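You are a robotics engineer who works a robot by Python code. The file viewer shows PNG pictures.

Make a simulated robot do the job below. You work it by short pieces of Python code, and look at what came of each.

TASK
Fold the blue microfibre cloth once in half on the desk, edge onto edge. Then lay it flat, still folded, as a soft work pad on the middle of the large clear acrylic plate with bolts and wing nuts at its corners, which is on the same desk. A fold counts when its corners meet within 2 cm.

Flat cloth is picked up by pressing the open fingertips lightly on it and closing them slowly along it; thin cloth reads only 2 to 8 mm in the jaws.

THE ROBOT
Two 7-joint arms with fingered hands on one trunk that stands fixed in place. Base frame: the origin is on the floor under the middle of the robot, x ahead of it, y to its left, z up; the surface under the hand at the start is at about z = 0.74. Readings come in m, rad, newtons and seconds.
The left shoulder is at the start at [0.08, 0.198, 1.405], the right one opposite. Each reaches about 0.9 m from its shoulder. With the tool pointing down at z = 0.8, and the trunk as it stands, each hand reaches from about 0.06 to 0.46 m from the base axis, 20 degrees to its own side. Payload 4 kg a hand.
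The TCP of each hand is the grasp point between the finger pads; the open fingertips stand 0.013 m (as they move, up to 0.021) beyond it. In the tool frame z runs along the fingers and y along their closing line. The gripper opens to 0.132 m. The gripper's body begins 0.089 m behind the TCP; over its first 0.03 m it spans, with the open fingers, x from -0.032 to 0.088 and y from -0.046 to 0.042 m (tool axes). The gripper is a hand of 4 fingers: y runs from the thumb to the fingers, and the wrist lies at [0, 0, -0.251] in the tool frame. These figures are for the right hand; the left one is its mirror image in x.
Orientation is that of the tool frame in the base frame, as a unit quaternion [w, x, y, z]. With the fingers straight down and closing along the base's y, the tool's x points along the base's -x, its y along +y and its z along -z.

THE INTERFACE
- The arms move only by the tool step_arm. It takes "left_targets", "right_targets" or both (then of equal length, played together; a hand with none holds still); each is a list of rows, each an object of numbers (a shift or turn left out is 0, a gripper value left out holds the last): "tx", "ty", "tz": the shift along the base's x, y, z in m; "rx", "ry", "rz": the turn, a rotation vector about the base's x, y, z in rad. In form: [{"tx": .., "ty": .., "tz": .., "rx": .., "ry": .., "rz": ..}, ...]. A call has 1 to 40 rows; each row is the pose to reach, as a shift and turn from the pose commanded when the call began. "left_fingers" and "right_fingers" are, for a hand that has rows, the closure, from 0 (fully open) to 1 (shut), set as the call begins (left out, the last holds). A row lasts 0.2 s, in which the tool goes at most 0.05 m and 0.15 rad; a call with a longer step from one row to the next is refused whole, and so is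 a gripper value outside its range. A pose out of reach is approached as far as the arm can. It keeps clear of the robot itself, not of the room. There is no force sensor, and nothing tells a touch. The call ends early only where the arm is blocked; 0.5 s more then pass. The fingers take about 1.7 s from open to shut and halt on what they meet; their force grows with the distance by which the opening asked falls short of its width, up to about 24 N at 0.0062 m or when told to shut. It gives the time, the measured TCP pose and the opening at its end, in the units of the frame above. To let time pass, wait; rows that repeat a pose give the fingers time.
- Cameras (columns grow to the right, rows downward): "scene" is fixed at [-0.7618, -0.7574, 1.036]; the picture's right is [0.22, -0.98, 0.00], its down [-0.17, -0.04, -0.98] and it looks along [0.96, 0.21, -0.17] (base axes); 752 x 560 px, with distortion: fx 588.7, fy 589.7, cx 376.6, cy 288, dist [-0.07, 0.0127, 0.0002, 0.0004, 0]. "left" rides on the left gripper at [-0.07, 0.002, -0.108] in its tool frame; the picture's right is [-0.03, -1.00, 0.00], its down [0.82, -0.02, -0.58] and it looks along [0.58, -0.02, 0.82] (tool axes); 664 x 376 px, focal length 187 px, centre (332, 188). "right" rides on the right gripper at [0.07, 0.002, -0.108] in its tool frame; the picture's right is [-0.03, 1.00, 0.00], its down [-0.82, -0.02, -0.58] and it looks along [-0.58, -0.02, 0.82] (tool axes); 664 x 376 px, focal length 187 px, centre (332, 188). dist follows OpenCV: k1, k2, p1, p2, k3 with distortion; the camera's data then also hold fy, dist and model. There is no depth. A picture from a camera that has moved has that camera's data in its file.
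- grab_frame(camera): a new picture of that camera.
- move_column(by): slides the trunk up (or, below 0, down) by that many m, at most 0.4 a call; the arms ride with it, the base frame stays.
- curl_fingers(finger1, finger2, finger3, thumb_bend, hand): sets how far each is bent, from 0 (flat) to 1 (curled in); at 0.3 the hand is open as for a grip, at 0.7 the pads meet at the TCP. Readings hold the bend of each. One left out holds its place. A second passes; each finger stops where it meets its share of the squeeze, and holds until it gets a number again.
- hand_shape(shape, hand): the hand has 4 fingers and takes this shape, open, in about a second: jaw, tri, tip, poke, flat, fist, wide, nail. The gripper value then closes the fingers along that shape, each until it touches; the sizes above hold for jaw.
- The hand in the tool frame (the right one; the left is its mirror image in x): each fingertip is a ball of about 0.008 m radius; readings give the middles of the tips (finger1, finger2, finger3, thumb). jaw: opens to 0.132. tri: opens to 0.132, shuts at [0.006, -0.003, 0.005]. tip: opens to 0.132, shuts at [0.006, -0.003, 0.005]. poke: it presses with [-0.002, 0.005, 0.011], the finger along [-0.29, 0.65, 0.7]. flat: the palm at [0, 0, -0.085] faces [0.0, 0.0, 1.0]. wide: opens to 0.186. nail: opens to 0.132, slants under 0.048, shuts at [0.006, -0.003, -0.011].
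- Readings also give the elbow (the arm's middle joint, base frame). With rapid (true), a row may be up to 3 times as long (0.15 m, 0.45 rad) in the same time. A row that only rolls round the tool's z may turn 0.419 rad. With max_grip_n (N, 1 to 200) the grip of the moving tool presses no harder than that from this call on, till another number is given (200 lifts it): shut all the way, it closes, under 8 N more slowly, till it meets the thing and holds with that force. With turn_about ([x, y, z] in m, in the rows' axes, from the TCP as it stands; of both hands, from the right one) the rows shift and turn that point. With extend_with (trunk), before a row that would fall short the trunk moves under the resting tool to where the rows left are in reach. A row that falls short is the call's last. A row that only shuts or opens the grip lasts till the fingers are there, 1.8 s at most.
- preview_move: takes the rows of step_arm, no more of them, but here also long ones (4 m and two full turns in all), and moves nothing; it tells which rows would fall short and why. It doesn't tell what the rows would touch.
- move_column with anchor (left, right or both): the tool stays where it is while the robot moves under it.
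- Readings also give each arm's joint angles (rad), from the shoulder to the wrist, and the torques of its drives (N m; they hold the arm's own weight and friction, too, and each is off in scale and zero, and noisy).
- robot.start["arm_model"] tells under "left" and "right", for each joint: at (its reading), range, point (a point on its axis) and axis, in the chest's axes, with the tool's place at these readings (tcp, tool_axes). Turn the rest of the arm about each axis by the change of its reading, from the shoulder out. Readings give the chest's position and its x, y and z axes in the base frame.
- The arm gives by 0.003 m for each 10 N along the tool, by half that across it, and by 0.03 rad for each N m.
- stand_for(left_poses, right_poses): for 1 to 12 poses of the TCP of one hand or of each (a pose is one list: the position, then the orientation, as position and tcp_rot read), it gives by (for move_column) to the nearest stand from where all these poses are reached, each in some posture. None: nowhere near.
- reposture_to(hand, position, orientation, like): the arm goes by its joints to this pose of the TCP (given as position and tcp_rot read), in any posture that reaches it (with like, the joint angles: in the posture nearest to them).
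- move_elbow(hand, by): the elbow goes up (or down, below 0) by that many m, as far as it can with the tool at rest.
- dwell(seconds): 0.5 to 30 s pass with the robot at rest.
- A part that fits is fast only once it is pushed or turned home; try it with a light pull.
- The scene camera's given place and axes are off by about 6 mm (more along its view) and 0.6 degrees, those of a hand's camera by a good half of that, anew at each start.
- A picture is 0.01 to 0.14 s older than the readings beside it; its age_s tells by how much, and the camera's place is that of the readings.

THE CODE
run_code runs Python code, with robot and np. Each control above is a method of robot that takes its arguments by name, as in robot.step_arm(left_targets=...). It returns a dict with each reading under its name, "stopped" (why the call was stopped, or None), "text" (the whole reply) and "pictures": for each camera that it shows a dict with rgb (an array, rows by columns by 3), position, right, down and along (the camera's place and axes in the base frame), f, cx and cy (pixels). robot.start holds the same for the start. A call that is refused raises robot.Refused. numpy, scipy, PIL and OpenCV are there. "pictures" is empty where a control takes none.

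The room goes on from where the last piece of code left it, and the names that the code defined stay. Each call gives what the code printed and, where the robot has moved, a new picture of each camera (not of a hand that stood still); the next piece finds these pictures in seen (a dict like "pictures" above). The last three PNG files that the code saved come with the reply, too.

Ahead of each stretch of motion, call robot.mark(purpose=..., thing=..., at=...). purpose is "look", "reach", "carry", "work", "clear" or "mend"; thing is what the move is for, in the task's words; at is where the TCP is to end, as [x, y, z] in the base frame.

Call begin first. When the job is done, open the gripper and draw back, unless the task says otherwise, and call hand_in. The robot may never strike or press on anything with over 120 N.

Request:
begin()

```text
The code runs in /workdir/runs/start0.
time: 0.0
left_position: [0.5062, -0.0753, 0.9968]
left_tcp_rot: [-0.001, 0.0, 1.0, 0.001]
left_finger_gap: 0.1321
left_shape: jaw
left_bend: [0.3, 0.3, 0.3, 0.3]
left_fingertips: [[-0.0182, 0.0741, 0.0048], [0.0183, 0.0738, 0.0054], [0.0187, -0.0734, 0.005], [-0.018, -0.0739, 0.0044]]
left_joint angles: [-0.569, 0.508, 0.157, 1.354, 1.976, 2.717, -2.166]
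left_joint torques: [0.41, 15.57, 10.5, 7.16, 0.02, -0.28, 0.06]
left_elbow: [0.2596, 0.0817, 1.1484]
right_position: [0.2514, -0.3849, 0.9701]
right_tcp_rot: [0.0, 0.0, 1.0, 0.001]
right_finger_gap: 0.132
right_shape: jaw
right_bend: [0.3, 0.3, 0.3, 0.3]
right_fingertips: [[0.0178, 0.0749, 0.0047], [-0.0177, 0.0732, 0.0051], [-0.0182, -0.0739, 0.0047], [0.0185, -0.0738, 0.005]]
right_joint angles: [0.834, -0.752, 0.986, 1.766, 2.025, 2.665, -0.382]
right_joint torques: [-0.24, 3.24, 8.12, 6.13, -0.04, -0.08, 0.0]
right_elbow: [0.0541, -0.1685, 1.1286]
trunk travel left (down, up): [-0.815, 0.025]
chest position: [0.0022, -0.0013, 1.4042]
chest axes: [[1.0, 0.0002, -0.0016], [-0.0002, 1.0, 0.0011], [0.0016, -0.0011, 1.0]]
at 0 s; pictures: scene, right, left
```

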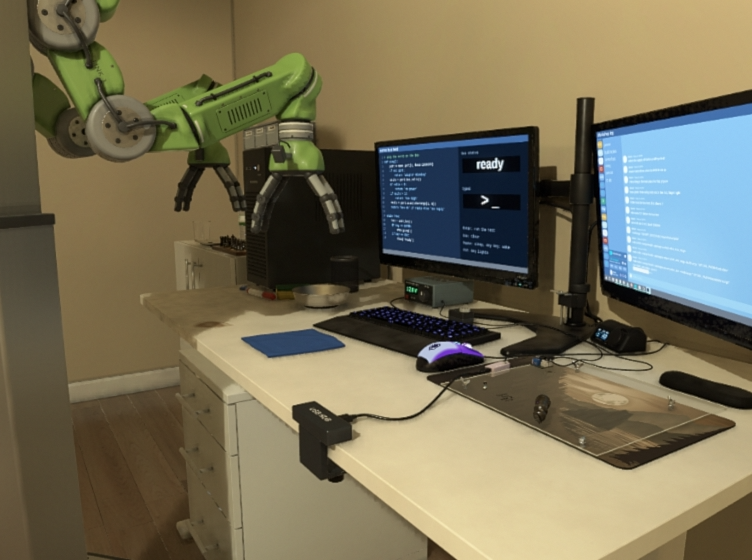

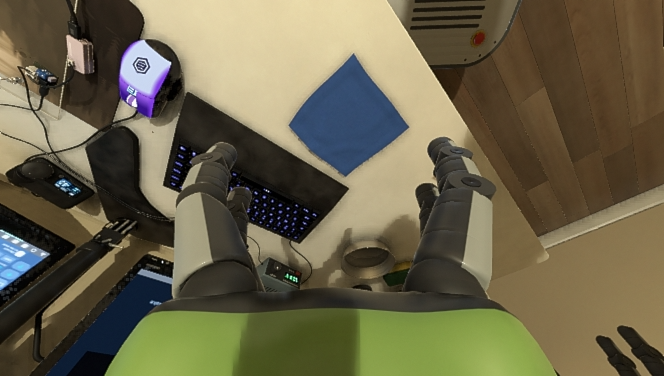

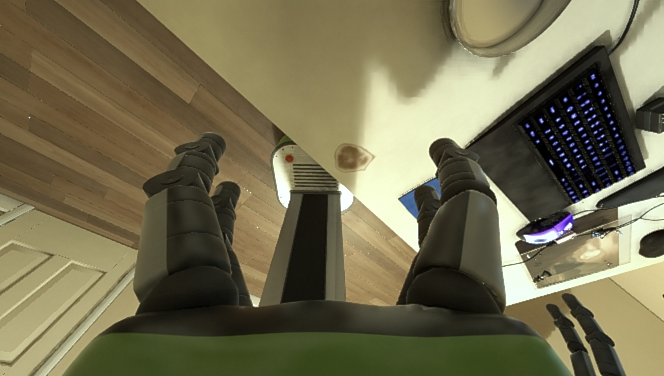

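```python
import numpy as np, cv2
from PIL import Image
S=robot.start
print(S.keys())
for k,p in S['pictures'].items():
    print(k,{a:(b if a!='rgb' else b.shape) for a,b in p.items()})
print(S['arm_model'])
def up(p,box,s,name):
    x0,y0,x1,y1=box
    im=cv2.resize(p['rgb'][y0:y1,x0:x1],None,fx=s,fy=s,interpolation=cv2.INTER_CUBIC)
    Image.fromarray(im).save(name)
up(S['pictures']['scene'],(400,320,752,500),4,'a.png')
up(S['pictures']['scene'],(200,280,440,400),5,'b.png')
up(S['pictures']['right'],(0,0,460,260),3,'c.png')
```

```text
dict_keys(['stopped', 'text', 'time', 'left_position', 'left_tcp_rot', 'left_finger_gap', 'left_shape', 'left_bend', 'left_fingertips', 'left_joint angles', 'left_joint torques', 'left_elbow', 'right_position', 'right_tcp_rot', 'right_finger_gap', 'right_shape', 'right_bend', 'right_fingertips', 'right_joint angles', 'right_joint torques', 'right_elbow', 'trunk travel left (down, up)', 'chest position', 'chest axes', 'pictures', 'arm_model'])
scene {'position': array([-0.7618, -0.7574,  1.036 ]), 'right': array([ 0.218, -0.976,  0.   ]), 'down': array([-0.1694, -0.0378, -0.9848]), 'along': array([ 0.9611,  0.2147, -0.1736]), 'f': 588.7, 'cx': 376.6, 'cy': 288.0, 'fy': 589.7, 'dist': array([-0.07  ,  0.0127,  0.0002,  0.0004,  0.    ]), 'model': 'radial', 'age_s': 0.092, 'rgb': (560, 752, 3)}
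right {'position': array([ 0.1799, -0.384 ,  1.0778]), 'right': array([0.0252, 0.9997, 0.0011]), 'down': array([ 0.817 , -0.0213,  0.5763]), 'along': array([ 0.5761, -0.0136, -0.8172]), 'f': 187.4, 'cx': 332.0, 'cy': 188.0, 'age_s': 0.053, 'rgb': (376, 664, 3)}
left {'position': array([ 0.5759, -0.0736,  1.1042]), 'right': array([ 0.0271, -0.9997, -0.0011]), 'down': array([-0.8145, -0.0227,  0.5797]), 'along': array([-0.5795, -0.0149, -0.8148]), 'f': 187.4, 'cx': 332.0, 'cy': 188.0, 'age_s': 0.042, 'rgb': (376, 664, 3)}
{'left': {'at': [-0.56933, 0.50772, 0.1576, 1.35438, 1.97624, 2.71835, -2.16665], 'range': [[-1.8675, 1.8675], [-1.15192, 2.16421], [-0.45379, 1.65806], [0.03491, 2.56563], [-2.86234, 2.86234], [-2.86234, 2.86234], [-3.00197, 3.00197]], 'point': [[0.0776, 0.1991, 0.1001], [0.0778, 0.199, 0.0001], [0.1468, 0.1548, -0.1465], [0.2582, 0.0836, -0.2562], [0.3454, 0.0277, -0.246], [0.5027, -0.0729, -0.1556], [0.5029, -0.073, -0.2256]], 'axis': [[-0.0016, 0.0011, 1.0], [-0.539, -0.8423, 0.0], [-0.539, -0.8423, 0.0], [-0.539, -0.8423, 0.0], [-0.7581, 0.4851, -0.4358], [-0.4872, 0.7172, 0.4982], [-0.0023, 0.0012, 1.0]], 'slides': [False, False, False, False, False, False, False], 'tcp': [0.5033, -0.0732, -0.407], 'tool_axes': [[-1.0, -0.0002, -0.0023], [-0.0002, 1.0, -0.0012], [0.0023, -0.0012, -1.0]]}, 'right': {'at': [0.83497, -0.75224, 0.98646, 1.76627, 2.02423, 2.66442, -0.38223], 'range': [[-1.8675, 1.8675], [-1.15192, 2.16421], [-0.45379, 1.65806], [0.03491, 2.56563], [-2.86234, 2.86234], [-2.86234, 2.86234], [-3.00197, 3.00197]], 'point': [[0.0776, -0.1959, 0.1005], [0.0778, -0.196, 0.0005], [0.0009, -0.1111, -0.1224], [0.0509, -0.1662, -0.2772], [0.1205, -0.2431, -0.2691], [0.247, -0.3828, -0.1823], [0.2472, -0.3829, -0.2523]], 'axis': [[0.0016, -0.0011, -1.0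], [-0.7413, -0.6712, -0.0005], [-0.7413, -0.6712, -0.0005], [-0.7413, -0.6712, -0.0005], [0.6095, -0.6734, 0.4184], [0.8048, -0.3234, -0.4976], [0.0027, -0.0012, -1.0]], 'slides': [False, False, False, False, False, False, False], 'tcp': [0.2477, -0.3831, -0.4336], 'tool_axes': [[-1.0, -0.0001, -0.0027], [-0.0001, 1.0, -0.0012], [0.0027, -0.0012, -1.0]]}}
at 0 s; pictures: a.png, b.png, c.png
```

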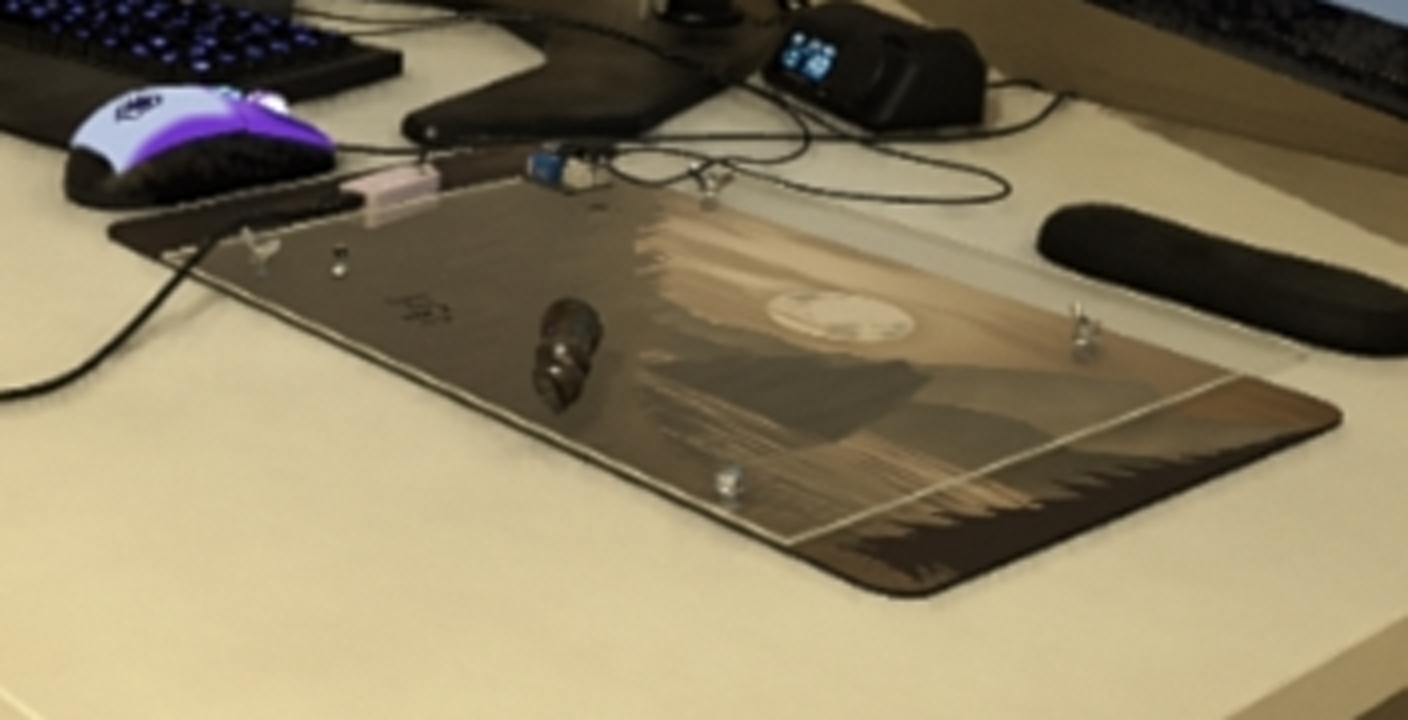

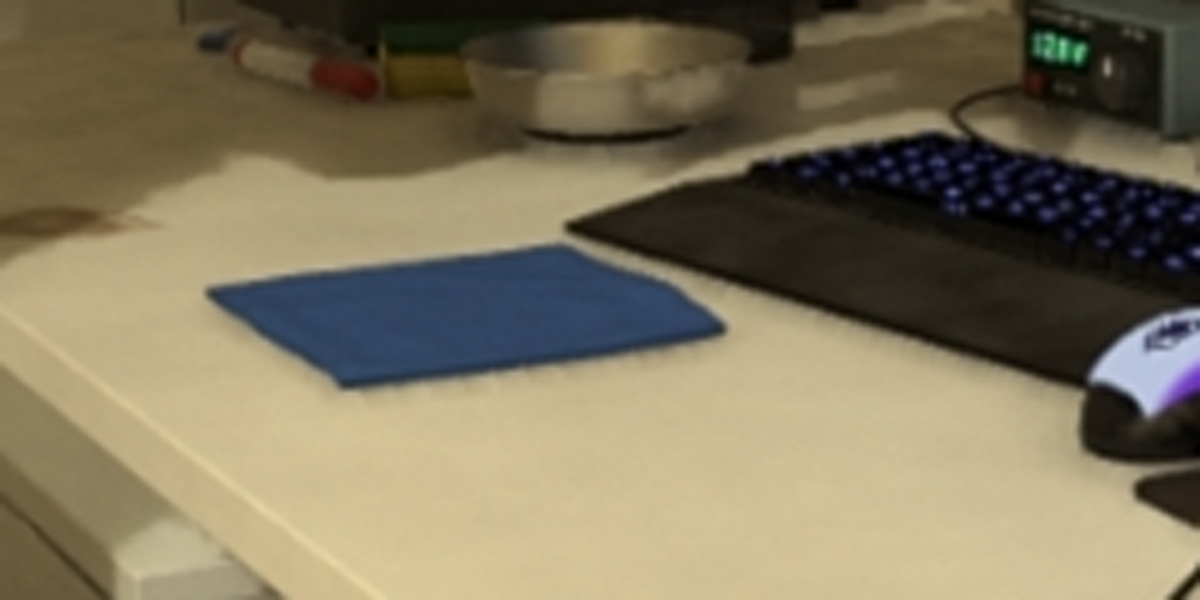

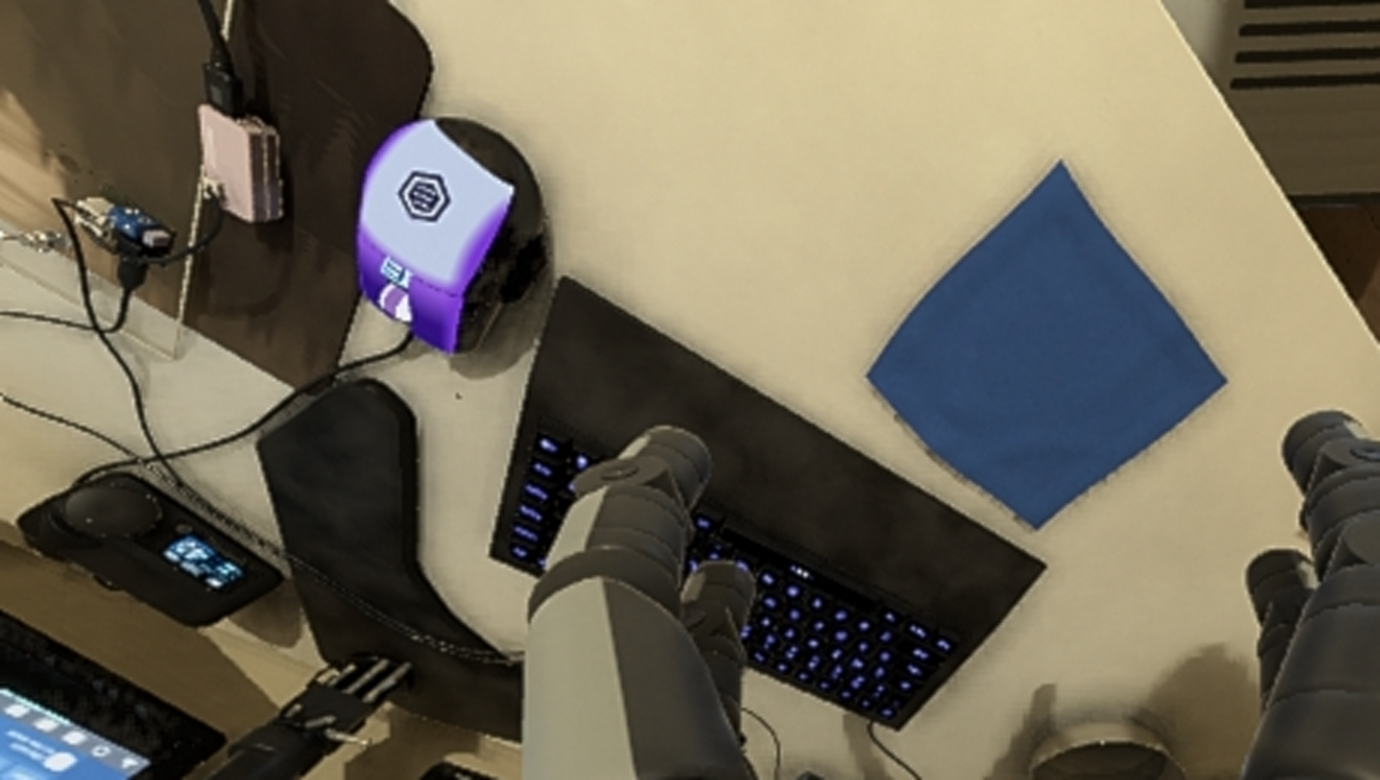

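```python
def ray(p,u,v):
    if 'dist' in p:
        K=np.array([[p['f'],0,p['cx']],[0,p['fy'],p['cy']],[0,0,1]])
        x,y=cv2.undistortPoints(np.array([[[u,v]]],float),K,np.array(p['dist'],float))[0,0]
    else:
        x,y=(u-p['cx'])/p['f'],(v-p['cy'])/p['f']
    d=x*np.array(p['right'])+y*np.array(p['down'])+np.array(p['along'])
    return np.array(p['position']),d/np.linalg.norm(d)
def onz(p,u,v,z):
    o,d=ray(p,u,v); return o+d*(z-o[2])/d[2]
def tri(*obs):
    A=np.zeros((3,3));b=np.zeros(3);R=[]
    for p,u,v in obs:
        o,d=ray(p,u,v);M=np.eye(3)-np.outer(d,d);A+=M;b+=M@o;R.append((o,M))
    X=np.linalg.solve(A,b)
    return X,[round(float(np.linalg.norm(M@(X-o))),4) for o,M in R]
def proj(p,X):
    X=np.array(X,float)-p['position']
    x,y,z=X@p['right'],X@p['down'],X@p['along']
    x/=z;y/=z
    if 'dist' in p:
        k1,k2,p1,p2,k3=p['dist'];r2=x*x+y*y;g=1+k1*r2+k2*r2*r2
        x,y=x*g+2*p1*x*y+p2*(r2+2*x*x),y*g+p1*(r2+2*y*y)+2*p2*x*y
        return np.array([p['cx']+p['f']*x,p['cy']+p['fy']*y])
    return np.array([p['cx']+p['f']*x,p['cy']+p['f']*y])
np.set_printoptions(precision=4,suppress=True)
sc,rc,lc=[S['pictures'][k] for k in('scene','right','left')]
def c2(x,y,x0,y0,s): return (x0+(x+.5)/s-.5,y0+(y+.5)/s-.5)
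cs={'A':((342,386),(1061,159)),'B':((207,292),(1227,381)),'C':((563,245),(1037,529)),'D':((726,329),(866,376))}
for k,(a,b) in cs.items():
    a=c2(*a,200,280,5);b=c2(*b,0,0,3)
    print(k,tri((sc,*a),(rc,*b)),onz(sc,*a,.74),onz(rc,*b,.74))
print('kbd corner',tri((sc,*c2(567,228,200,280,5)),(rc,*c2(1046,567,0,0,3))))
for n,a in dict(p1=(163,256),p2=(790,541),p3=(1308,355),w1=(262,268),w2=(730,497),w3=(1083,355),w4=(710,203),obj0=(556,405),obj1=(572,320),n=(339,272),m1=(108,232),m2=(915,598),m3=(1342,415)).items():
    a=c2(*a,400,320,4);print(n,onz(sc,*a,.74),onz(sc,*a,.75))
print(onz(rc,*c2(176,357,0,0,3),.745),onz(rc,*c2(235,0,0,0,3),.745))
up(lc,(490,180,664,310),7,'a.png')
up(rc,(0,0,140,140),7,'b.png')
```

```text
A (array([ 0.1765, -0.3511,  0.7351]), [0.0008, 0.0008]) [ 0.1613 -0.3568  0.74  ] [ 0.1769 -0.3523  0.74  ]
B (array([ 0.2887, -0.2457,  0.7341]), [0.0008, 0.0008]) [ 0.2686 -0.2546  0.74  ] [ 0.2871 -0.2488  0.74  ]
C (array([ 0.3906, -0.3603,  0.7354]), [0.0001, 0.0001]) [ 0.3727 -0.3664  0.74  ] [ 0.3878 -0.3607  0.74  ]
D (array([ 0.2795, -0.464 ,  0.7356]), [0.0011, 0.0011]) [ 0.2626 -0.4677  0.74  ] [ 0.2786 -0.464   0.74  ]
kbd corner (array([ 0.424 , -0.352 ,  0.7346]), [0.0012, 0.0012])
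p1 [ 0.0873 -0.6664  0.74  ] [ 0.0586 -0.6695  0.75  ]
p2 [-0.1163 -0.8658  0.74  ] [-0.1381 -0.8621  0.75  ]
p3 [ 0.0629 -1.0605  0.74  ] [ 0.035  -1.0502  0.75  ]
w1 [ 0.0817 -0.704   0.74  ] [ 0.0532 -0.7058  0.75  ]
w2 [-0.0897 -0.8525  0.74  ] [-0.1124 -0.8493  0.75  ]
w3 [ 0.0488 -0.984   0.74  ] [ 0.0215 -0.9763  0.75  ]
w4 [ 0.1972 -0.8769  0.74  ] [ 0.1648 -0.8728  0.75  ]
obj0 [-0.0295 -0.8056  0.74  ] [-0.0542 -0.804   0.75  ]
obj1 [ 0.0496 -0.8146  0.74  ] [ 0.0221 -0.8127  0.75  ]
n [ 0.0832 -0.7323  0.74  ] [ 0.0546 -0.7331  0.75  ]
m1 [ 0.1108 -0.6423  0.74  ] [ 0.0813 -0.6462  0.75  ]
m2 [-0.1455 -0.894   0.74  ] [-0.1663 -0.8894  0.75  ]
m3 [ 0.009  -1.0531  0.74  ] [-0.017  -1.0431  0.75  ]
[ 0.2563 -0.8566  0.745 ] [ 0.1134 -0.7047  0.745 ]
at 0 s; pictures: a.png, b.png
```

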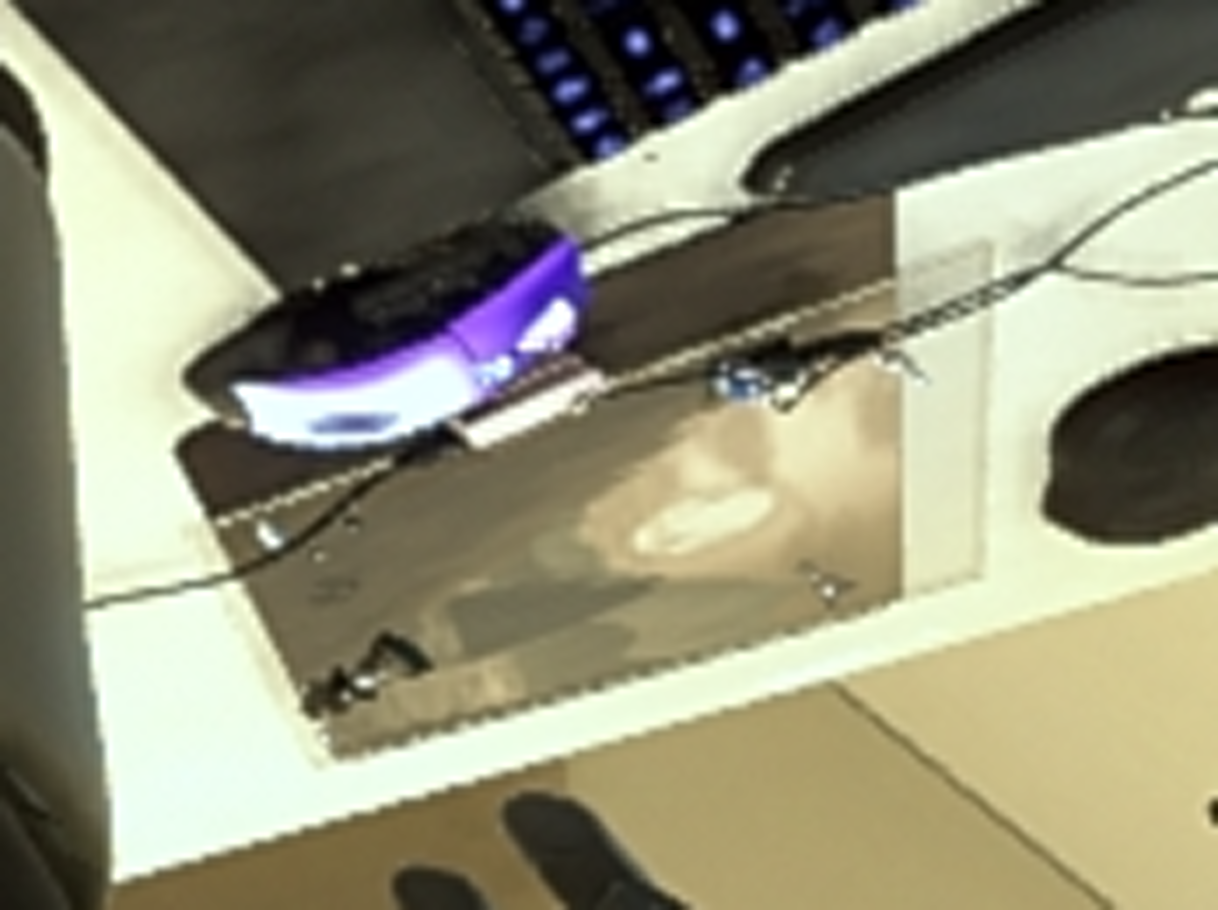

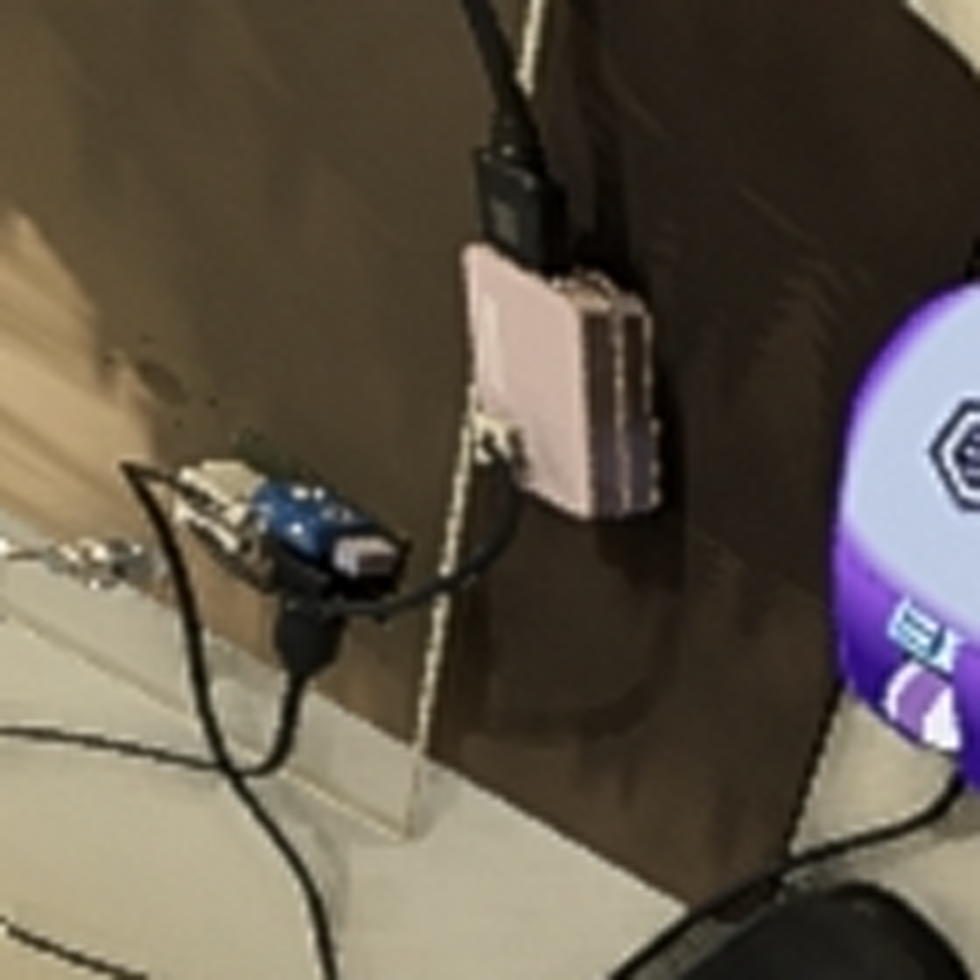

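```python
from scipy.spatial.transform import Rotation as Rot
def Q(R): q=R.as_quat(); return [q[3],q[0],q[1],q[2]]
def RQ(q): return Rot.from_quat([q[1],q[2],q[3],q[0]])
Rdown=RQ([0,0,1,0])
def Ryaw(deg): return Rot.from_euler('z',deg,degrees=True)*Rdown
for P in ([0.33,-0.41,0.75],[0.23,-0.30,0.75],[0.05,-0.835,0.755],[0.07,-0.863,0.755],[0.095,-0.89,0.755],[0.07,-0.863,0.86]):
    r=robot.stand_for(right_poses=[P+Q(Ryaw(43))]);print(P,r['text'])
def ortho(p,z,x0,x1,y0,y1,res=0.001):
    xs=np.arange(x1,x0,-res);ys=np.arange(y1,y0,-res)
    X,Y=np.meshgrid(xs,ys,indexing='ij')
    W=np.stack([X,Y,np.full_like(X,z)],-1)-p['position']
    x,y,zz=W@p['right'],W@p['down'],W@p['along']
    bad=zz<=0.01
    x=x/zz;y=y/zz;fy=p['f']
    if 'dist' in p:
        k1,k2,p1,p2,k3=p['dist'];r2=x*x+y*y;g=1+k1*r2+k2*r2*r2;x=x*g;y=y*g;fy=p['fy']
    U=(p['cx']+p['f']*x).astype('f4');V=(p['cy']+fy*y).astype('f4');U[bad]=-10
    return cv2.remap(p['rgb'],U,V,cv2.INTER_CUBIC)
ims=[ortho(p,0.737,-0.25,0.6,-1.15,-0.1,0.0012) for p in(sc,rc,lc)]
for im,n in zip(ims,'abc'): Image.fromarray(im).save(n+'.png')
```

```text
[0.33, -0.41, 0.75] by: 0.0
[0.23, -0.3, 0.75] by: 0.0
[0.05, -0.835, 0.755] by: None
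[0.07, -0.863, 0.755] by: None
[0.095, -0.89, 0.755] by: None
[0.07, -0.863, 0.86] by: None
at 0 s; pictures: scene, a.png, b.png, c.png
```

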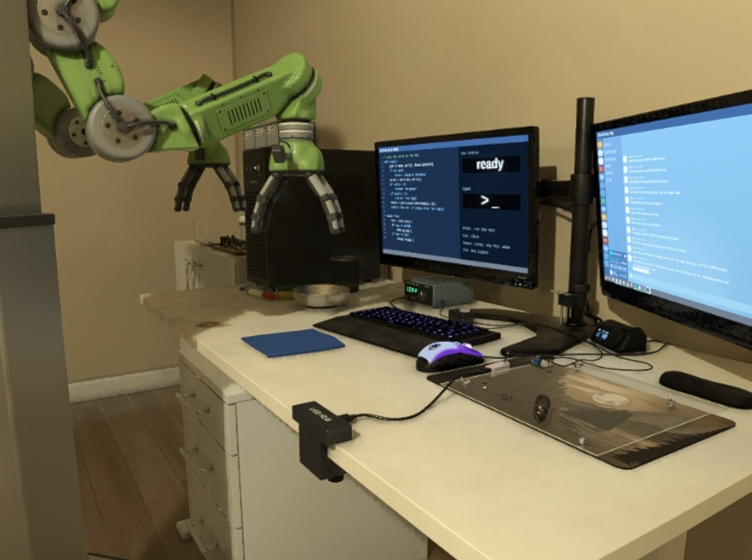

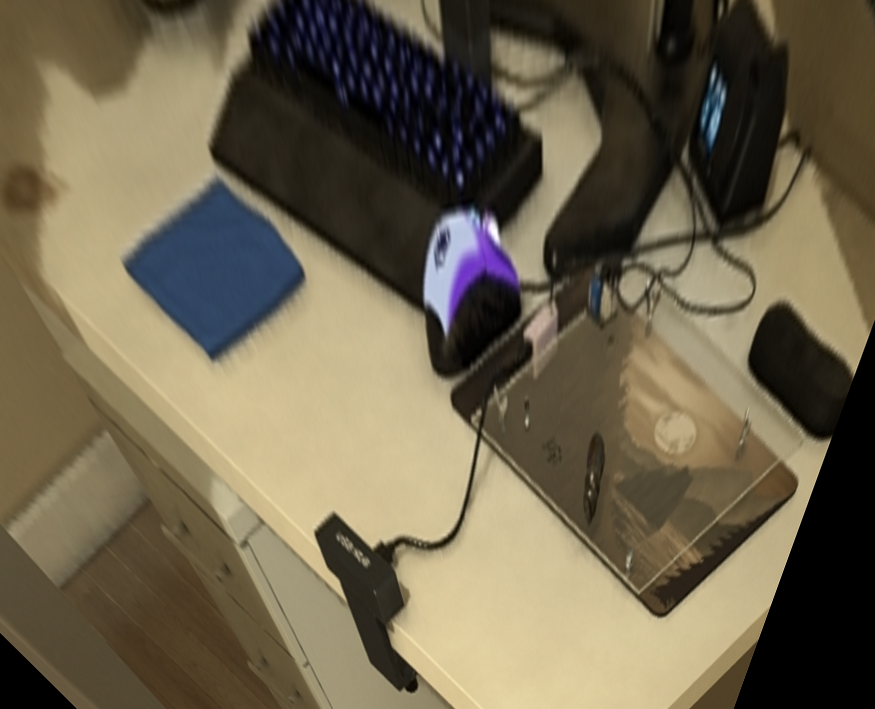

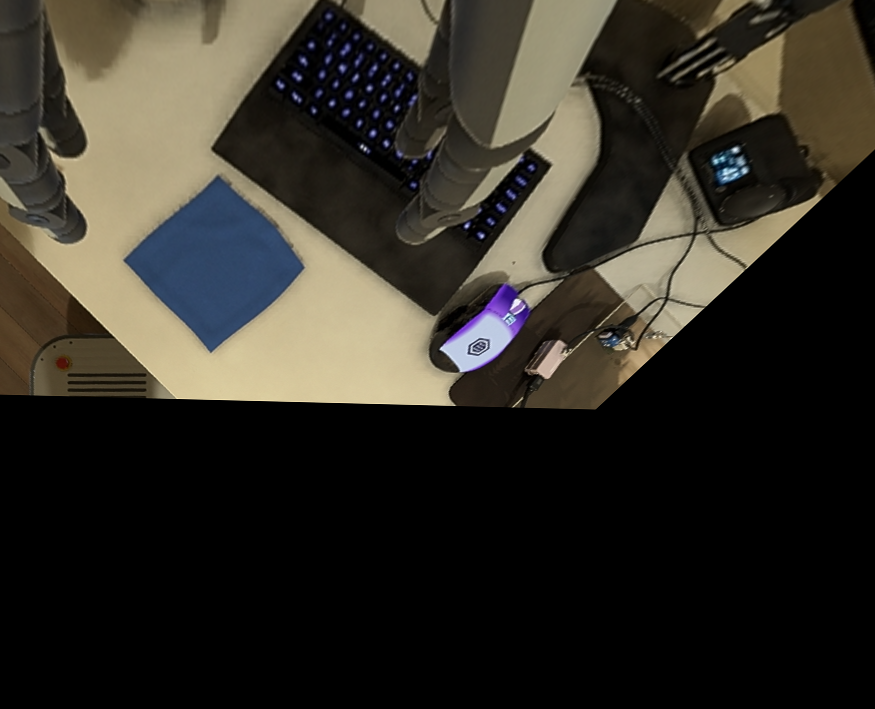

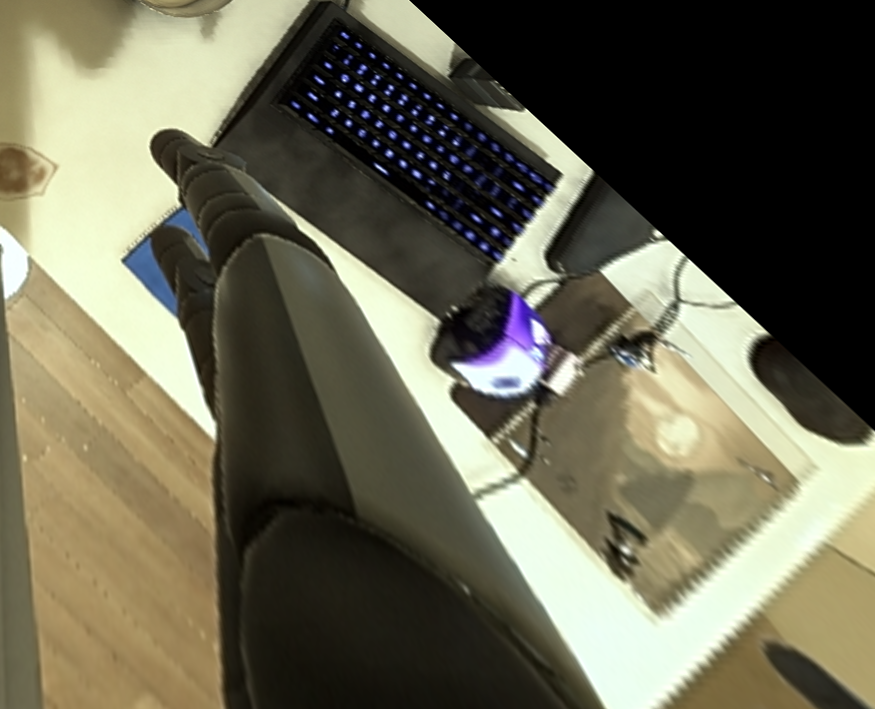

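```python
from scipy.optimize import least_squares
AM=S['arm_model']
def fk(q,side='right',pts=False):
    m=AM[side];R=np.eye(3);t=np.zeros(3);PP=[]
    for i in range(7):
        a=np.array(m['axis'][i]);a/=np.linalg.norm(a);p=np.array(m['point'][i])
        PP.append(R@p+t)
        Ri=Rot.from_rotvec(a*(q[i]-m['at'][i])).as_matrix()
        t=R@(p-Ri@p)+t;R=R@Ri
    P=R@np.array(m['tcp'])+t;Rt=R@np.array(m['tool_axes']).T
    return (P,Rt,np.array(PP)) if pts else (P,Rt)
CH=np.array(S['chest position']);CA=np.array(S['chest axes']).T
def ik(P,R,dz=0,q0=None,side='right',marg=0.03):
    m=AM[side];rg=np.array(m['range']);q0=np.array(m['at'] if q0 is None else q0)
    Pc=CA.T@(np.array(P)-CH-[0,0,dz]);Rc=CA.T@R.as_matrix()
    def f(q):
        p,r=fk(q,side);return np.r_[(p-Pc),0.2*Rot.from_matrix(r@Rc.T).as_rotvec(),1e-4*(q-q0)]
    s=least_squares(f,np.clip(q0,rg[:,0]+marg+1e-3,rg[:,1]-marg-1e-3),bounds=(rg[:,0]+marg,rg[:,1]-marg))
    return s.x,np.linalg.norm(s.fun[:6])
pp=np.array(AM['right']['point']);print(np.linalg.norm(np.diff(pp,axis=0),axis=1))
def Rt(yaw,tilt,az):
    d=np.array([np.cos(np.radians(az)),np.sin(np.radians(az)),0]);ax=np.cross([0,0,-1],d)
    return Rot.from_rotvec(ax*np.radians(tilt))*Ryaw(yaw)
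for P in ([0.05,-0.835,0.755],[0.07,-0.863,0.755],[0.095,-0.89,0.755]):
  for az in(-90,-47):
    for tilt in (5,10,15,20,25,30,40):
        r=robot.stand_for(right_poses=[P+Q(Rt(43,tilt,az))])
        print(P,az,tilt,r['text'],[round(ik(P,Rt(43,tilt,az),dz)[1],3) for dz in(0,-.1,-.2,-.3,-.4)])
```

```text
[0.1    0.168  0.1718 0.104  0.2075 0.07  ]
[0.05, -0.835, 0.755] -90 5 by: None [np.float64(0.066), np.float64(0.027), np.float64(0.001), np.float64(0.0), np.float64(0.0)]
[0.05, -0.835, 0.755] -90 10 by: -0.4 [np.float64(0.057), np.float64(0.014), np.float64(0.0), np.float64(0.0), np.float64(0.0)]
[0.05, -0.835, 0.755] -90 15 by: -0.4 [np.float64(0.048), np.float64(0.004), np.float64(0.0), np.float64(0.0), np.float64(0.0)]
[0.05, -0.835, 0.755] -90 20 by: -0.4 [np.float64(0.04), np.float64(0.0), np.float64(0.0), np.float64(0.0), np.float64(0.0)]
[0.05, -0.835, 0.755] -90 25 by: -0.4 [np.float64(0.033), np.float64(0.002), np.float64(0.0), np.float64(0.0), np.float64(0.0)]
[0.05, -0.835, 0.755] -90 30 by: -0.4 [np.float64(0.028), np.float64(0.006), np.float64(0.0), np.float64(0.0), np.float64(0.0)]
[0.05, -0.835, 0.755] -90 40 by: -0.3 [np.float64(0.019), np.float64(0.013), np.float64(0.0), np.float64(0.0), np.float64(0.0)]
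[0.05, -0.835, 0.755] -47 5 by: None [np.float64(0.072), np.float64(0.031), np.float64(0.005), np.float64(0.0), np.float64(0.0)]
[0.05, -0.835, 0.755] -47 10 by: -0.4 [np.float64(0.07), np.float64(0.028), np.float64(0.0), np.float64(0.0), np.float64(0.0)]
[0.05, -0.835, 0.755] -47 15 by: -0.4 [np.float64(0.071), np.float64(0.032), np.float64(0.0), np.float64(0.0), np.float64(0.0)]
[0.05, -0.835, 0.755] -47 20 by: -0.4 [np.float64(0.076), np.float64(0.04), np.float64(0.009), np.float64(0.0), np.float64(0.0)]
[0.05, -0.835, 0.755] -47 25 by: -0.4 [np.float64(0.082), np.float64(0.051), np.float64(0.022), np.float64(0.0), np.float64(0.0)]
[0.05, -0.835, 0.755] -47 30 by: -0.4 [np.float64(0.091), np.float64(0.064), np.float64(0.035), np.float64(0.009), np.float64(0.0)]
[0.05, -0.835, 0.755] -47 40 by: -0.4 [np.float64(0.047), np.float64(0.09), np.float64(0.064), np.float64(0.039), np.float64(0.017)]
[0.07, -0.863, 0.755] -90 5 by: None [np.float64(0.084), np.float64(0.044), np.float64(0.018), np.float64(0.003), np.float64(0.0)]
[0.07, -0.863, 0.755] -90 10 by: None [np.float64(0.075), np.float64(0.032), np.float64(0.005), np.float64(0.0), np.float64(0.0)]
[0.07, -0.863, 0.755] -90 15 by: -0.4 [np.float64(0.066), np.float64(0.021), np.float64(0.0), np.float64(0.0), np.float64(0.0)]
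[0.07, -0.863, 0.755] -90 20 by: -0.4 [np.float64(0.057), np.float64(0.012), np.float64(0.0), np.float64(0.0), np.float64(0.0)]
[0.07, -0.863, 0.755] -90 25 by: -0.4 [np.float64(0.05), np.float64(0.007), np.float64(0.0), np.float64(0.0), np.float64(0.0)]
[0.07, -0.863, 0.755] -90 30 by: -0.4 [np.float64(0.044), np.float64(0.007), np.float64(0.0), np.float64(0.0), np.float64(0.0)]
[0.07, -0.863, 0.755] -90 40 by: -0.4 [np.float64(0.035), np.float64(0.011), np.float64(0.0), np.float64(0.0), np.float64(0.0)]
[0.07, -0.863, 0.755] -47 5 by: None [np.float64(0.089), np.float64(0.048), np.float64(0.022), np.float64(0.007), np.float64(0.002)]
[0.07, -0.863, 0.755] -47 10 by: None [np.float64(0.086), np.float64(0.044), np.float64(0.013), np.float64(0.0), np.float64(0.0)]
[0.07, -0.863, 0.755] -47 15 by: None [np.float64(0.085), np.float64(0.045), np.float64(0.012), np.float64(0.0), np.float64(0.0)]
[0.07, -0.863, 0.755] -47 20 by: -0.4 [np.float64(0.087), np.float64(0.051), np.float64(0.019), np.float64(0.0), np.float64(0.0)]
[0.07, -0.863, 0.755] -47 25 by: -0.4 [np.float64(0.092), np.float64(0.059), np.float64(0.03), np.float64(0.003), np.float64(0.0)]
[0.07, -0.863, 0.755] -47 30 by: -0.4 [np.float64(0.097), np.float64(0.07), np.float64(0.042), np.float64(0.017), np.float64(0.0)]
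[0.07, -0.863, 0.755] -47 40 by: -0.4 [np.float64(0.107), np.float64(0.093), np.float64(0.069), np.float64(0.045), np.float64(0.023)]
[0.095, -0.89, 0.755] -90 5 by: None [np.float64(0.102), np.float64(0.062), np.float64(0.035), np.float64(0.02), np.float64(0.015)]
[0.095, -0.89, 0.755] -90 10 by: None [np.float64(0.093), np.float64(0.05), np.float64(0.022), np.float64(0.007), np.float64(0.001)]
[0.095, -0.89, 0.755] -90 15 by: None [np.float64(0.084), np.float64(0.039), np.float64(0.01), np.float64(0.0), np.float64(0.0)]
[0.095, -0.89, 0.755] -90 20 by: -0.4 [np.float64(0.076), np.float64(0.029), np.float64(0.0), np.float64(0.0), np.float64(0.0)]
[0.095, -0.89, 0.755] -90 25 by: -0.4 [np.float64(0.069), np.float64(0.02), np.float64(0.0), np.float64(0.0), np.float64(0.0)]
[0.095, -0.89, 0.755] -90 30 by: -0.4 [np.float64(0.062), np.float64(0.013), np.float64(0.0), np.float64(0.0), np.float64(0.0)]
[0.095, -0.89, 0.755] -90 40 by: -0.4 [np.float64(0.054), np.float64(0.009), np.float64(0.0), np.float64(0.0), np.float64(0.0)]
[0.095, -0.89, 0.755] -47 5 by: None [np.float64(0.106), np.float64(0.066), np.float64(0.038), np.float64(0.023), np.float64(0.019)]
[0.095, -0.89, 0.755] -47 10 by: None [np.float64(0.102), np.float64(0.061), np.float64(0.03), np.float64(0.014), np.float64(0.009)]
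[0.095, -0.89, 0.755] -47 15 by: None [np.float64(0.101), np.float64(0.06), np.float64(0.028), np.float64(0.005), np.float64(0.0)]
[0.095, -0.89, 0.755] -47 20 by: None [np.float64(0.101), np.float64(0.062), np.float64(0.031), np.float64(0.005), np.float64(0.0)]
[0.095, -0.89, 0.755] -47 25 by: None [np.float64(0.103), np.float64(0.068), np.float64(0.039), np.float64(0.013), np.float64(0.0)]
[0.095, -0.89, 0.755] -47 30 by: -0.4 [np.float64(0.106), np.float64(0.076), np.float64(0.049), np.float64(0.025), np.float64(0.004)]
[0.095, -0.89, 0.755] -47 40 by: -0.4 [np.float64(0.113), np.float64(0.096), np.float64(0.073), np.float64(0.05), np.float64(0.03)]
at 0 s; pictures: scene
```

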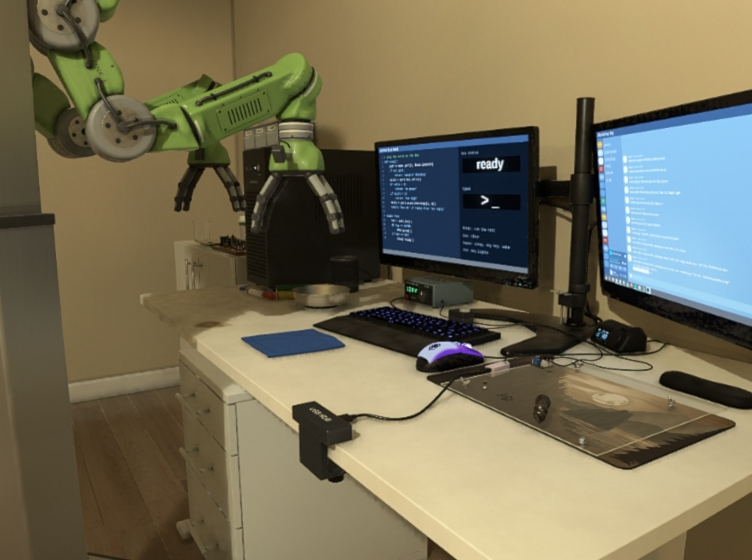

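```python
u=np.array([np.cos(np.radians(43)),np.sin(np.radians(43)),0]);v=np.array([u[1],-u[0],0]);Z=np.array([0,0,1.])
for dz in (0,-.05,-.1,-.15,-.2,-.25,-.3):
    print('dz',dz)
    for P,R in (([0.246,-0.313,0.75],Ryaw(43)),([0.28,-0.35,0.82],Ryaw(43)),([0.32,-0.39,0.755],Ryaw(43)),([0.35,-0.35,0.75],Ryaw(-47)),([0.35,-0.35,0.92],Ryaw(-47))):
        q,e=ik(P,R,dz);print('  R',P,q.round(2),round(e,4), (CH+[0,0,dz]+fk(q,pts=True)[2][3]).round(2))
    q,e=ik(S['left_position'],Ryaw(0),dz,side='left');print('  L',q.round(2),round(e,4),(CH+[0,0,dz]+fk(q,'left',True)[2][3]).round(2))
L=lambda x,y:c2(x,y,490,180,7); C=lambda x,y:c2(x,y,400,320,4); Rr=lambda x,y:c2(x,y,0,0,7)
print('p2',tri((sc,*C(790,541)),(lc,*L(322,768))))
print('p3',tri((sc,*C(1308,355)),(lc,*L(985,577))))
print('p4',tri((rc,*Rr(408,836)),(lc,*L(995,243))))
print('moon',tri((sc,*C(841,315)),(lc,*L(703,520))))
print('w1',tri((sc,*C(260,250)),(lc,*L(268,535))))
print('w3',tri((sc,*C(1083,340)),(lc,*L(828,588))))
print('obj',tri((sc,*C(572,320)),(lc,*L(400,655))),tri((sc,*C(556,395)),(lc,*L(325,700))))
print('mon bl',tri((sc,603,293),(rc,85,232)))
```

```text
dz 0
  R [0.246, -0.313, 0.75] [ 0.61 -0.61  0.43  1.56  2.65  1.65 -0.28] 0.0 [ 0.01 -0.15  1.09]
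  R [0.28, -0.35, 0.82] [ 0.65 -0.59  0.6   1.59  2.5   1.96 -0.47] 0.0 [ 0.04 -0.16  1.1 ]
  R [0.32, -0.39, 0.755] [ 0.68 -0.34  0.54  1.22  2.62  1.7  -0.37] 0.0 [ 0.09 -0.21  1.09]
  R [0.35, -0.35, 0.75] [ 0.52 -0.28  0.43  1.27  2.62  1.71  1.36] 0.0 [ 0.09 -0.2   1.08]
  R [0.35, -0.35, 0.92] [ 0.51 -0.32  0.52  1.77  2.09  2.58  0.83] 0.0 [ 0.09 -0.2   1.09]
  L [-0.57  0.51  0.16  1.35  1.98  2.71 -2.16] 0.0 [0.26 0.08 1.15]
dz -0.05
  R [0.246, -0.313, 0.75] [ 0.61 -0.7   0.54  1.67  2.56  1.83 -0.37] 0.0 [-0.   -0.14  1.05]
  R [0.28, -0.35, 0.82] [ 0.65 -0.64  0.7   1.69  2.38  2.17 -0.59] 0.0 [ 0.04 -0.16  1.05]
  R [0.32, -0.39, 0.755] [ 0.68 -0.43  0.65  1.33  2.53  1.9  -0.46] 0.0 [ 0.08 -0.2   1.05]
  R [0.35, -0.35, 0.75] [ 0.52 -0.38  0.58  1.36  2.53  1.89  1.27] 0.0 [ 0.09 -0.2   1.04]
  R [0.35, -0.35, 0.92] [ 0.51 -0.45  0.84  1.67  1.87  2.83  0.61] 0.0 [ 0.1  -0.21  1.06]
  L [-0.57  0.35  0.66  1.04  1.87  2.83 -2.27] 0.0 [0.26 0.08 1.14]
dz -0.1
  R [0.246, -0.313, 0.75] [ 0.61 -0.76  0.61  1.81  2.46  2.04 -0.47] 0.0 [-0.01 -0.14  1.01]
  R [0.28, -0.35, 0.82] [ 0.65 -0.71  0.85  1.73  2.24  2.39 -0.73] 0.0 [ 0.04 -0.17  1.02]
  R [0.32, -0.39, 0.755] [ 0.68 -0.46  0.7   1.47  2.41  2.12 -0.58] 0.0 [ 0.08 -0.2   1.  ]
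  R [0.35, -0.35, 0.75] [ 0.51 -0.29  0.38  1.67  2.37  2.19  1.1 ] 0.0 [ 0.08 -0.2   0.98]
  R [0.35, -0.35, 0.92] [ 0.51 -0.69  1.33  1.41  1.87  2.83  0.61] 0.0 [ 0.1  -0.21  1.06]
  L [-0.57  0.29  1.05  0.72  1.87  2.83 -2.27] 0.0 [0.26 0.08 1.14]
dz -0.15
  R [0.246, -0.313, 0.75] [ 0.61 -0.8   0.69  1.91  2.32  2.26 -0.61] 0.0 [-0.   -0.14  0.97]
  R [0.28, -0.35, 0.82] [ 0.65 -0.85  1.12  1.67  2.12  2.55 -0.85] 0.0 [ 0.04 -0.17  0.99]
  R [0.32, -0.39, 0.755] [ 0.68 -0.49  0.78  1.56  2.26  2.35 -0.73] 0.0 [ 0.08 -0.2   0.96]
  R [0.35, -0.35, 0.75] [ 0.51 -0.33  0.51  1.73  2.2   2.44  0.93] 0.0 [ 0.09 -0.2   0.94]
  R [0.35, -0.35, 0.92] [ 0.51 -0.84  1.63  1.29  1.87  2.83  0.61] 0.007 [ 0.1  -0.21  1.05]
  L [-0.57  0.32  1.29  0.44  1.87  2.83 -2.27] 0.0 [0.26 0.08 1.14]
dz -0.2
  R [0.246, -0.313, 0.75] [ 0.61 -0.86  0.84  1.96  2.15  2.51 -0.78] 0.0 [ 0.   -0.14  0.93]
  R [0.28, -0.35, 0.82] [ 0.65 -0.98  1.39  1.6   1.98  2.72 -1.  ] 0.0 [ 0.05 -0.17  0.97]
  R [0.32, -0.39, 0.755] [ 0.68 -0.59  1.03  1.51  2.13  2.54 -0.87] 0.0 [ 0.09 -0.2   0.93]
  R [0.35, -0.35, 0.75] [ 0.51 -0.38  0.67  1.74  1.94  2.76  0.67] 0.0 [ 0.1  -0.21  0.9 ]
  R [0.35, -0.35, 0.92] [ 0.51 -0.9   1.63  1.48  1.87  2.83  0.61] 0.0353 [ 0.09 -0.2   1.  ]
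  L [-0.57  0.43  1.45  0.17  1.87  2.83 -2.27] 0.0 [0.26 0.08 1.14]
dz -0.25
  R [0.246, -0.313, 0.75] [ 0.61 -1.01  1.11  1.91  1.98  2.72 -0.95] 0.0 [ 0.01 -0.15  0.9 ]
  R [0.28, -0.35, 0.82] [ 0.65 -1.12  1.63  1.57  1.87  2.83 -1.1 ] 0.0054 [ 0.05 -0.17  0.95]
  R [0.32, -0.39, 0.755] [ 0.68 -0.71  1.32  1.4   2.01  2.68 -0.99] 0.0 [ 0.09 -0.21  0.91]
  R [0.35, -0.35, 0.75] [ 0.51 -0.6   1.15  1.5   1.87  2.83  0.61] 0.0 [ 0.1  -0.21  0.89]
  R [0.35, -0.35, 0.92] [ 0.51 -0.96  1.63  1.65  1.87  2.83  0.61] 0.0624 [ 0.08 -0.2   0.95]
  L [-0.57  0.51  1.54  0.06  1.87  2.83 -2.27] 0.013 [0.26 0.08 1.12]
dz -0.3
  R [0.246, -0.313, 0.75] [ 0.61 -1.12  1.29  1.93  1.87  2.83 -1.06] 0.0116 [ 0.01 -0.15  0.87]
  R [0.28, -0.35, 0.82] [ 0.65 -1.12  1.63  1.68  1.87  2.83 -1.1 ] 0.0359 [ 0.05 -0.17  0.9 ]
  R [0.32, -0.39, 0.755] [ 0.68 -0.83  1.61  1.27  1.88  2.83 -1.12] 0.0 [ 0.1  -0.21  0.9 ]
  R [0.35, -0.35, 0.75] [ 0.51 -0.79  1.57  1.28  1.87  2.83  0.61] 0.0 [ 0.1  -0.21  0.89]
  R [0.35, -0.35, 0.92] [ 0.51 -0.99  1.63  1.79  1.87  2.83  0.61] 0.089 [ 0.07 -0.19  0.9 ]
  L [-0.57  0.54  1.59  0.06  1.87  2.83 -2.27] 0.0335 [0.26 0.08 1.08]
p2 (array([-0.1282, -0.8643,  0.7462]), [0.0009, 0.0009])
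p3 (array([ 0.0528, -1.0573,  0.7449]), [0.0013, 0.0013])
p4 (array([ 0.2579, -0.8619,  0.7441]), [0.0016, 0.0016])
moon (array([ 0.0805, -0.9101,  0.7377]), [0.0003, 0.0003])
w1 (array([ 0.0774, -0.703 ,  0.7479]), [0.0006, 0.0006])
w3 (array([ 0.0469, -0.9837,  0.7478]), [0.0018, 0.0018])
obj (array([-0.0014, -0.8104,  0.7576]), [0.0012, 0.0012]) (array([-0.0481, -0.8053,  0.7524]), [0.0019, 0.0019])
mon bl (array([ 0.4886, -0.9489,  0.8049]), [0.0143, 0.0143])
at 0 s; pictures: none, as the robot has not moved
```

```python
from scipy.spatial.transform import Slerp
cmd={'right':[np.array(S['right_position']),RQ(S['right_tcp_rot'])],'left':[np.array(S['left_position']),RQ(S['left_tcp_rot'])]}
LOG=[]
def rows_for(poses,h='right'):
    P0,R0=cmd[h];rows=[]
    for P,R in poses:
        d=np.array(P)-P0;w=(R*R0.inv()).as_rotvec()
        rows.append(dict(tx=float(d[0]),ty=float(d[1]),tz=float(d[2]),rx=float(w[0]),ry=float(w[1]),rz=float(w[2])))
    return rows
def tips(r,h='right'):
    return np.array(r[h+'_position'])+RQ(r[h+'_tcp_rot']).apply(np.array(r[h+'_fingertips']))
def rep(r,h='right'):
    print('t',r['time'],'stopped',r['stopped'],'pos',r[h+'_position'],'err',(np.array(r[h+'_position'])-cmd[h][0]).round(4),'rot err',(RQ(r[h+'_tcp_rot'])*cmd[h][1].inv()).as_rotvec().round(3),'gap',r[h+'_finger_gap'])
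    print(' bend',r[h+'_bend'],'tips',r[h+'_fingertips'],'tipz',tips(r,h)[:,2].round(4))
    print(' q',r[h+'_joint angles'],'tau',r[h+'_joint torques'])
def go(poses,h='right',fingers=None,**kw):
    a={h+'_targets':rows_for(poses,h)}
    if fingers is not None:a[h+'_fingers']=float(fingers)
    r=robot.step_arm(**a,**kw)
    cmd[h]=[np.array(poses[-1][0],float),poses[-1][1]]
    LOG.append(r);rep(r,h)
    if r['stopped'] or 'short' in r['text']:print(r['text'])
    return r
def ease(n): t=np.arange(1,n+1)/n; return 0.5*t+0.5*(3*t**2-2*t**3)
def line(P,R,n,h='right',frm=None):
    P0,R0=cmd[h] if frm is None else frm
    sl=Slerp([0,1],Rot.concatenate([R0,R]))
    return [(P0+(np.array(P)-P0)*s,sl(min(s,1))) for s in ease(n)]
M=np.array([0.2326,-0.2984,0.737])
Pp=M+0.022*v
poses=line(Pp+0.05*Z,Ryaw(43),8)
print(robot.preview_move(right_targets=rows_for(poses))['text'])
robot.mark(purpose='reach',thing='blue microfibre cloth',at=[float(x) for x in Pp+0.015*Z])
r=go(poses,fingers=0.78)
print(r['text'])
```

```text
every row is in reach
right fingertips at the last pose, as now bent (base frame): [[0.182, -0.272, 0.782], [0.209, -0.247, 0.782], [0.31, -0.356, 0.782], [0.283, -0.38, 0.782]]
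t 2.8 stopped None pos [0.2448, -0.3124, 0.7899] err [-0.0028  0.0021  0.0029] rot err [-0.001  0.002 -0.003] gap 0.0298
 bend [0.62, 0.62, 0.62, 0.61] tips [[0.0173, 0.0218, 0.0049], [-0.0181, 0.0217, 0.0048], [-0.0181, -0.0216, 0.005], [0.0178, -0.0232, 0.0041]] tipz [0.785  0.7851 0.7849 0.7858]
 q [0.607, -0.634, 0.408, 1.747, 2.559, 1.841, -0.367] tau [-0.26, 1.45, 5.45, 6.06, -0.03, -0.06, 0.04]
time: 2.8
left_position: [0.5061, -0.0755, 0.997]
left_tcp_rot: [-0.001, 0.0, 1.0, 0.001]
left_finger_gap: 0.1321
left_shape: jaw
left_bend: [0.3, 0.3, 0.3, 0.3]
left_fingertips: [[-0.0182, 0.0741, 0.0048], [0.0183, 0.0738, 0.0054], [0.0187, -0.0734, 0.005], [-0.018, -0.0739, 0.0044]]
left_joint angles: [-0.571, 0.504, 0.176, 1.347, 1.95, 2.749, -2.194]
left_joint torques: [0.07, 15.75, 10.7, 7.19, -0.02, -0.28, 0.08]
left_elbow: [0.261, 0.0815, 1.1492]
right_position: [0.2448, -0.3124, 0.7899]
right_tcp_rot: [-0.001, -0.365, 0.931, 0.0]
right_finger_gap: 0.0298
right_shape: jaw
right_bend: [0.62, 0.62, 0.62, 0.61]
right_fingertips: [[0.0173, 0.0218, 0.0049], [-0.0181, 0.0217, 0.0048], [-0.0181, -0.0216, 0.005], [0.0178, -0.0232, 0.0041]]
right_joint angles: [0.607, -0.634, 0.408, 1.747, 2.559, 1.841, -0.367]
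right_joint torques: [-0.26, 1.45, 5.45, 6.06, -0.03, -0.06, 0.04]
right_elbow: [-0.0056, -0.1421, 1.0937]
right joints allow a turn about the tool's z of: [3.316, -2.618]
trunk travel left (down, up): [-0.815, 0.025]
chest position: [0.0021, -0.0006, 1.4013]
chest axes: [[1.0, 0.0, -0.0015], [0.0, 1.0, 0.0009], [0.0015, -0.0009, 1.0]]
at 3 s; pictures: scene, right
```

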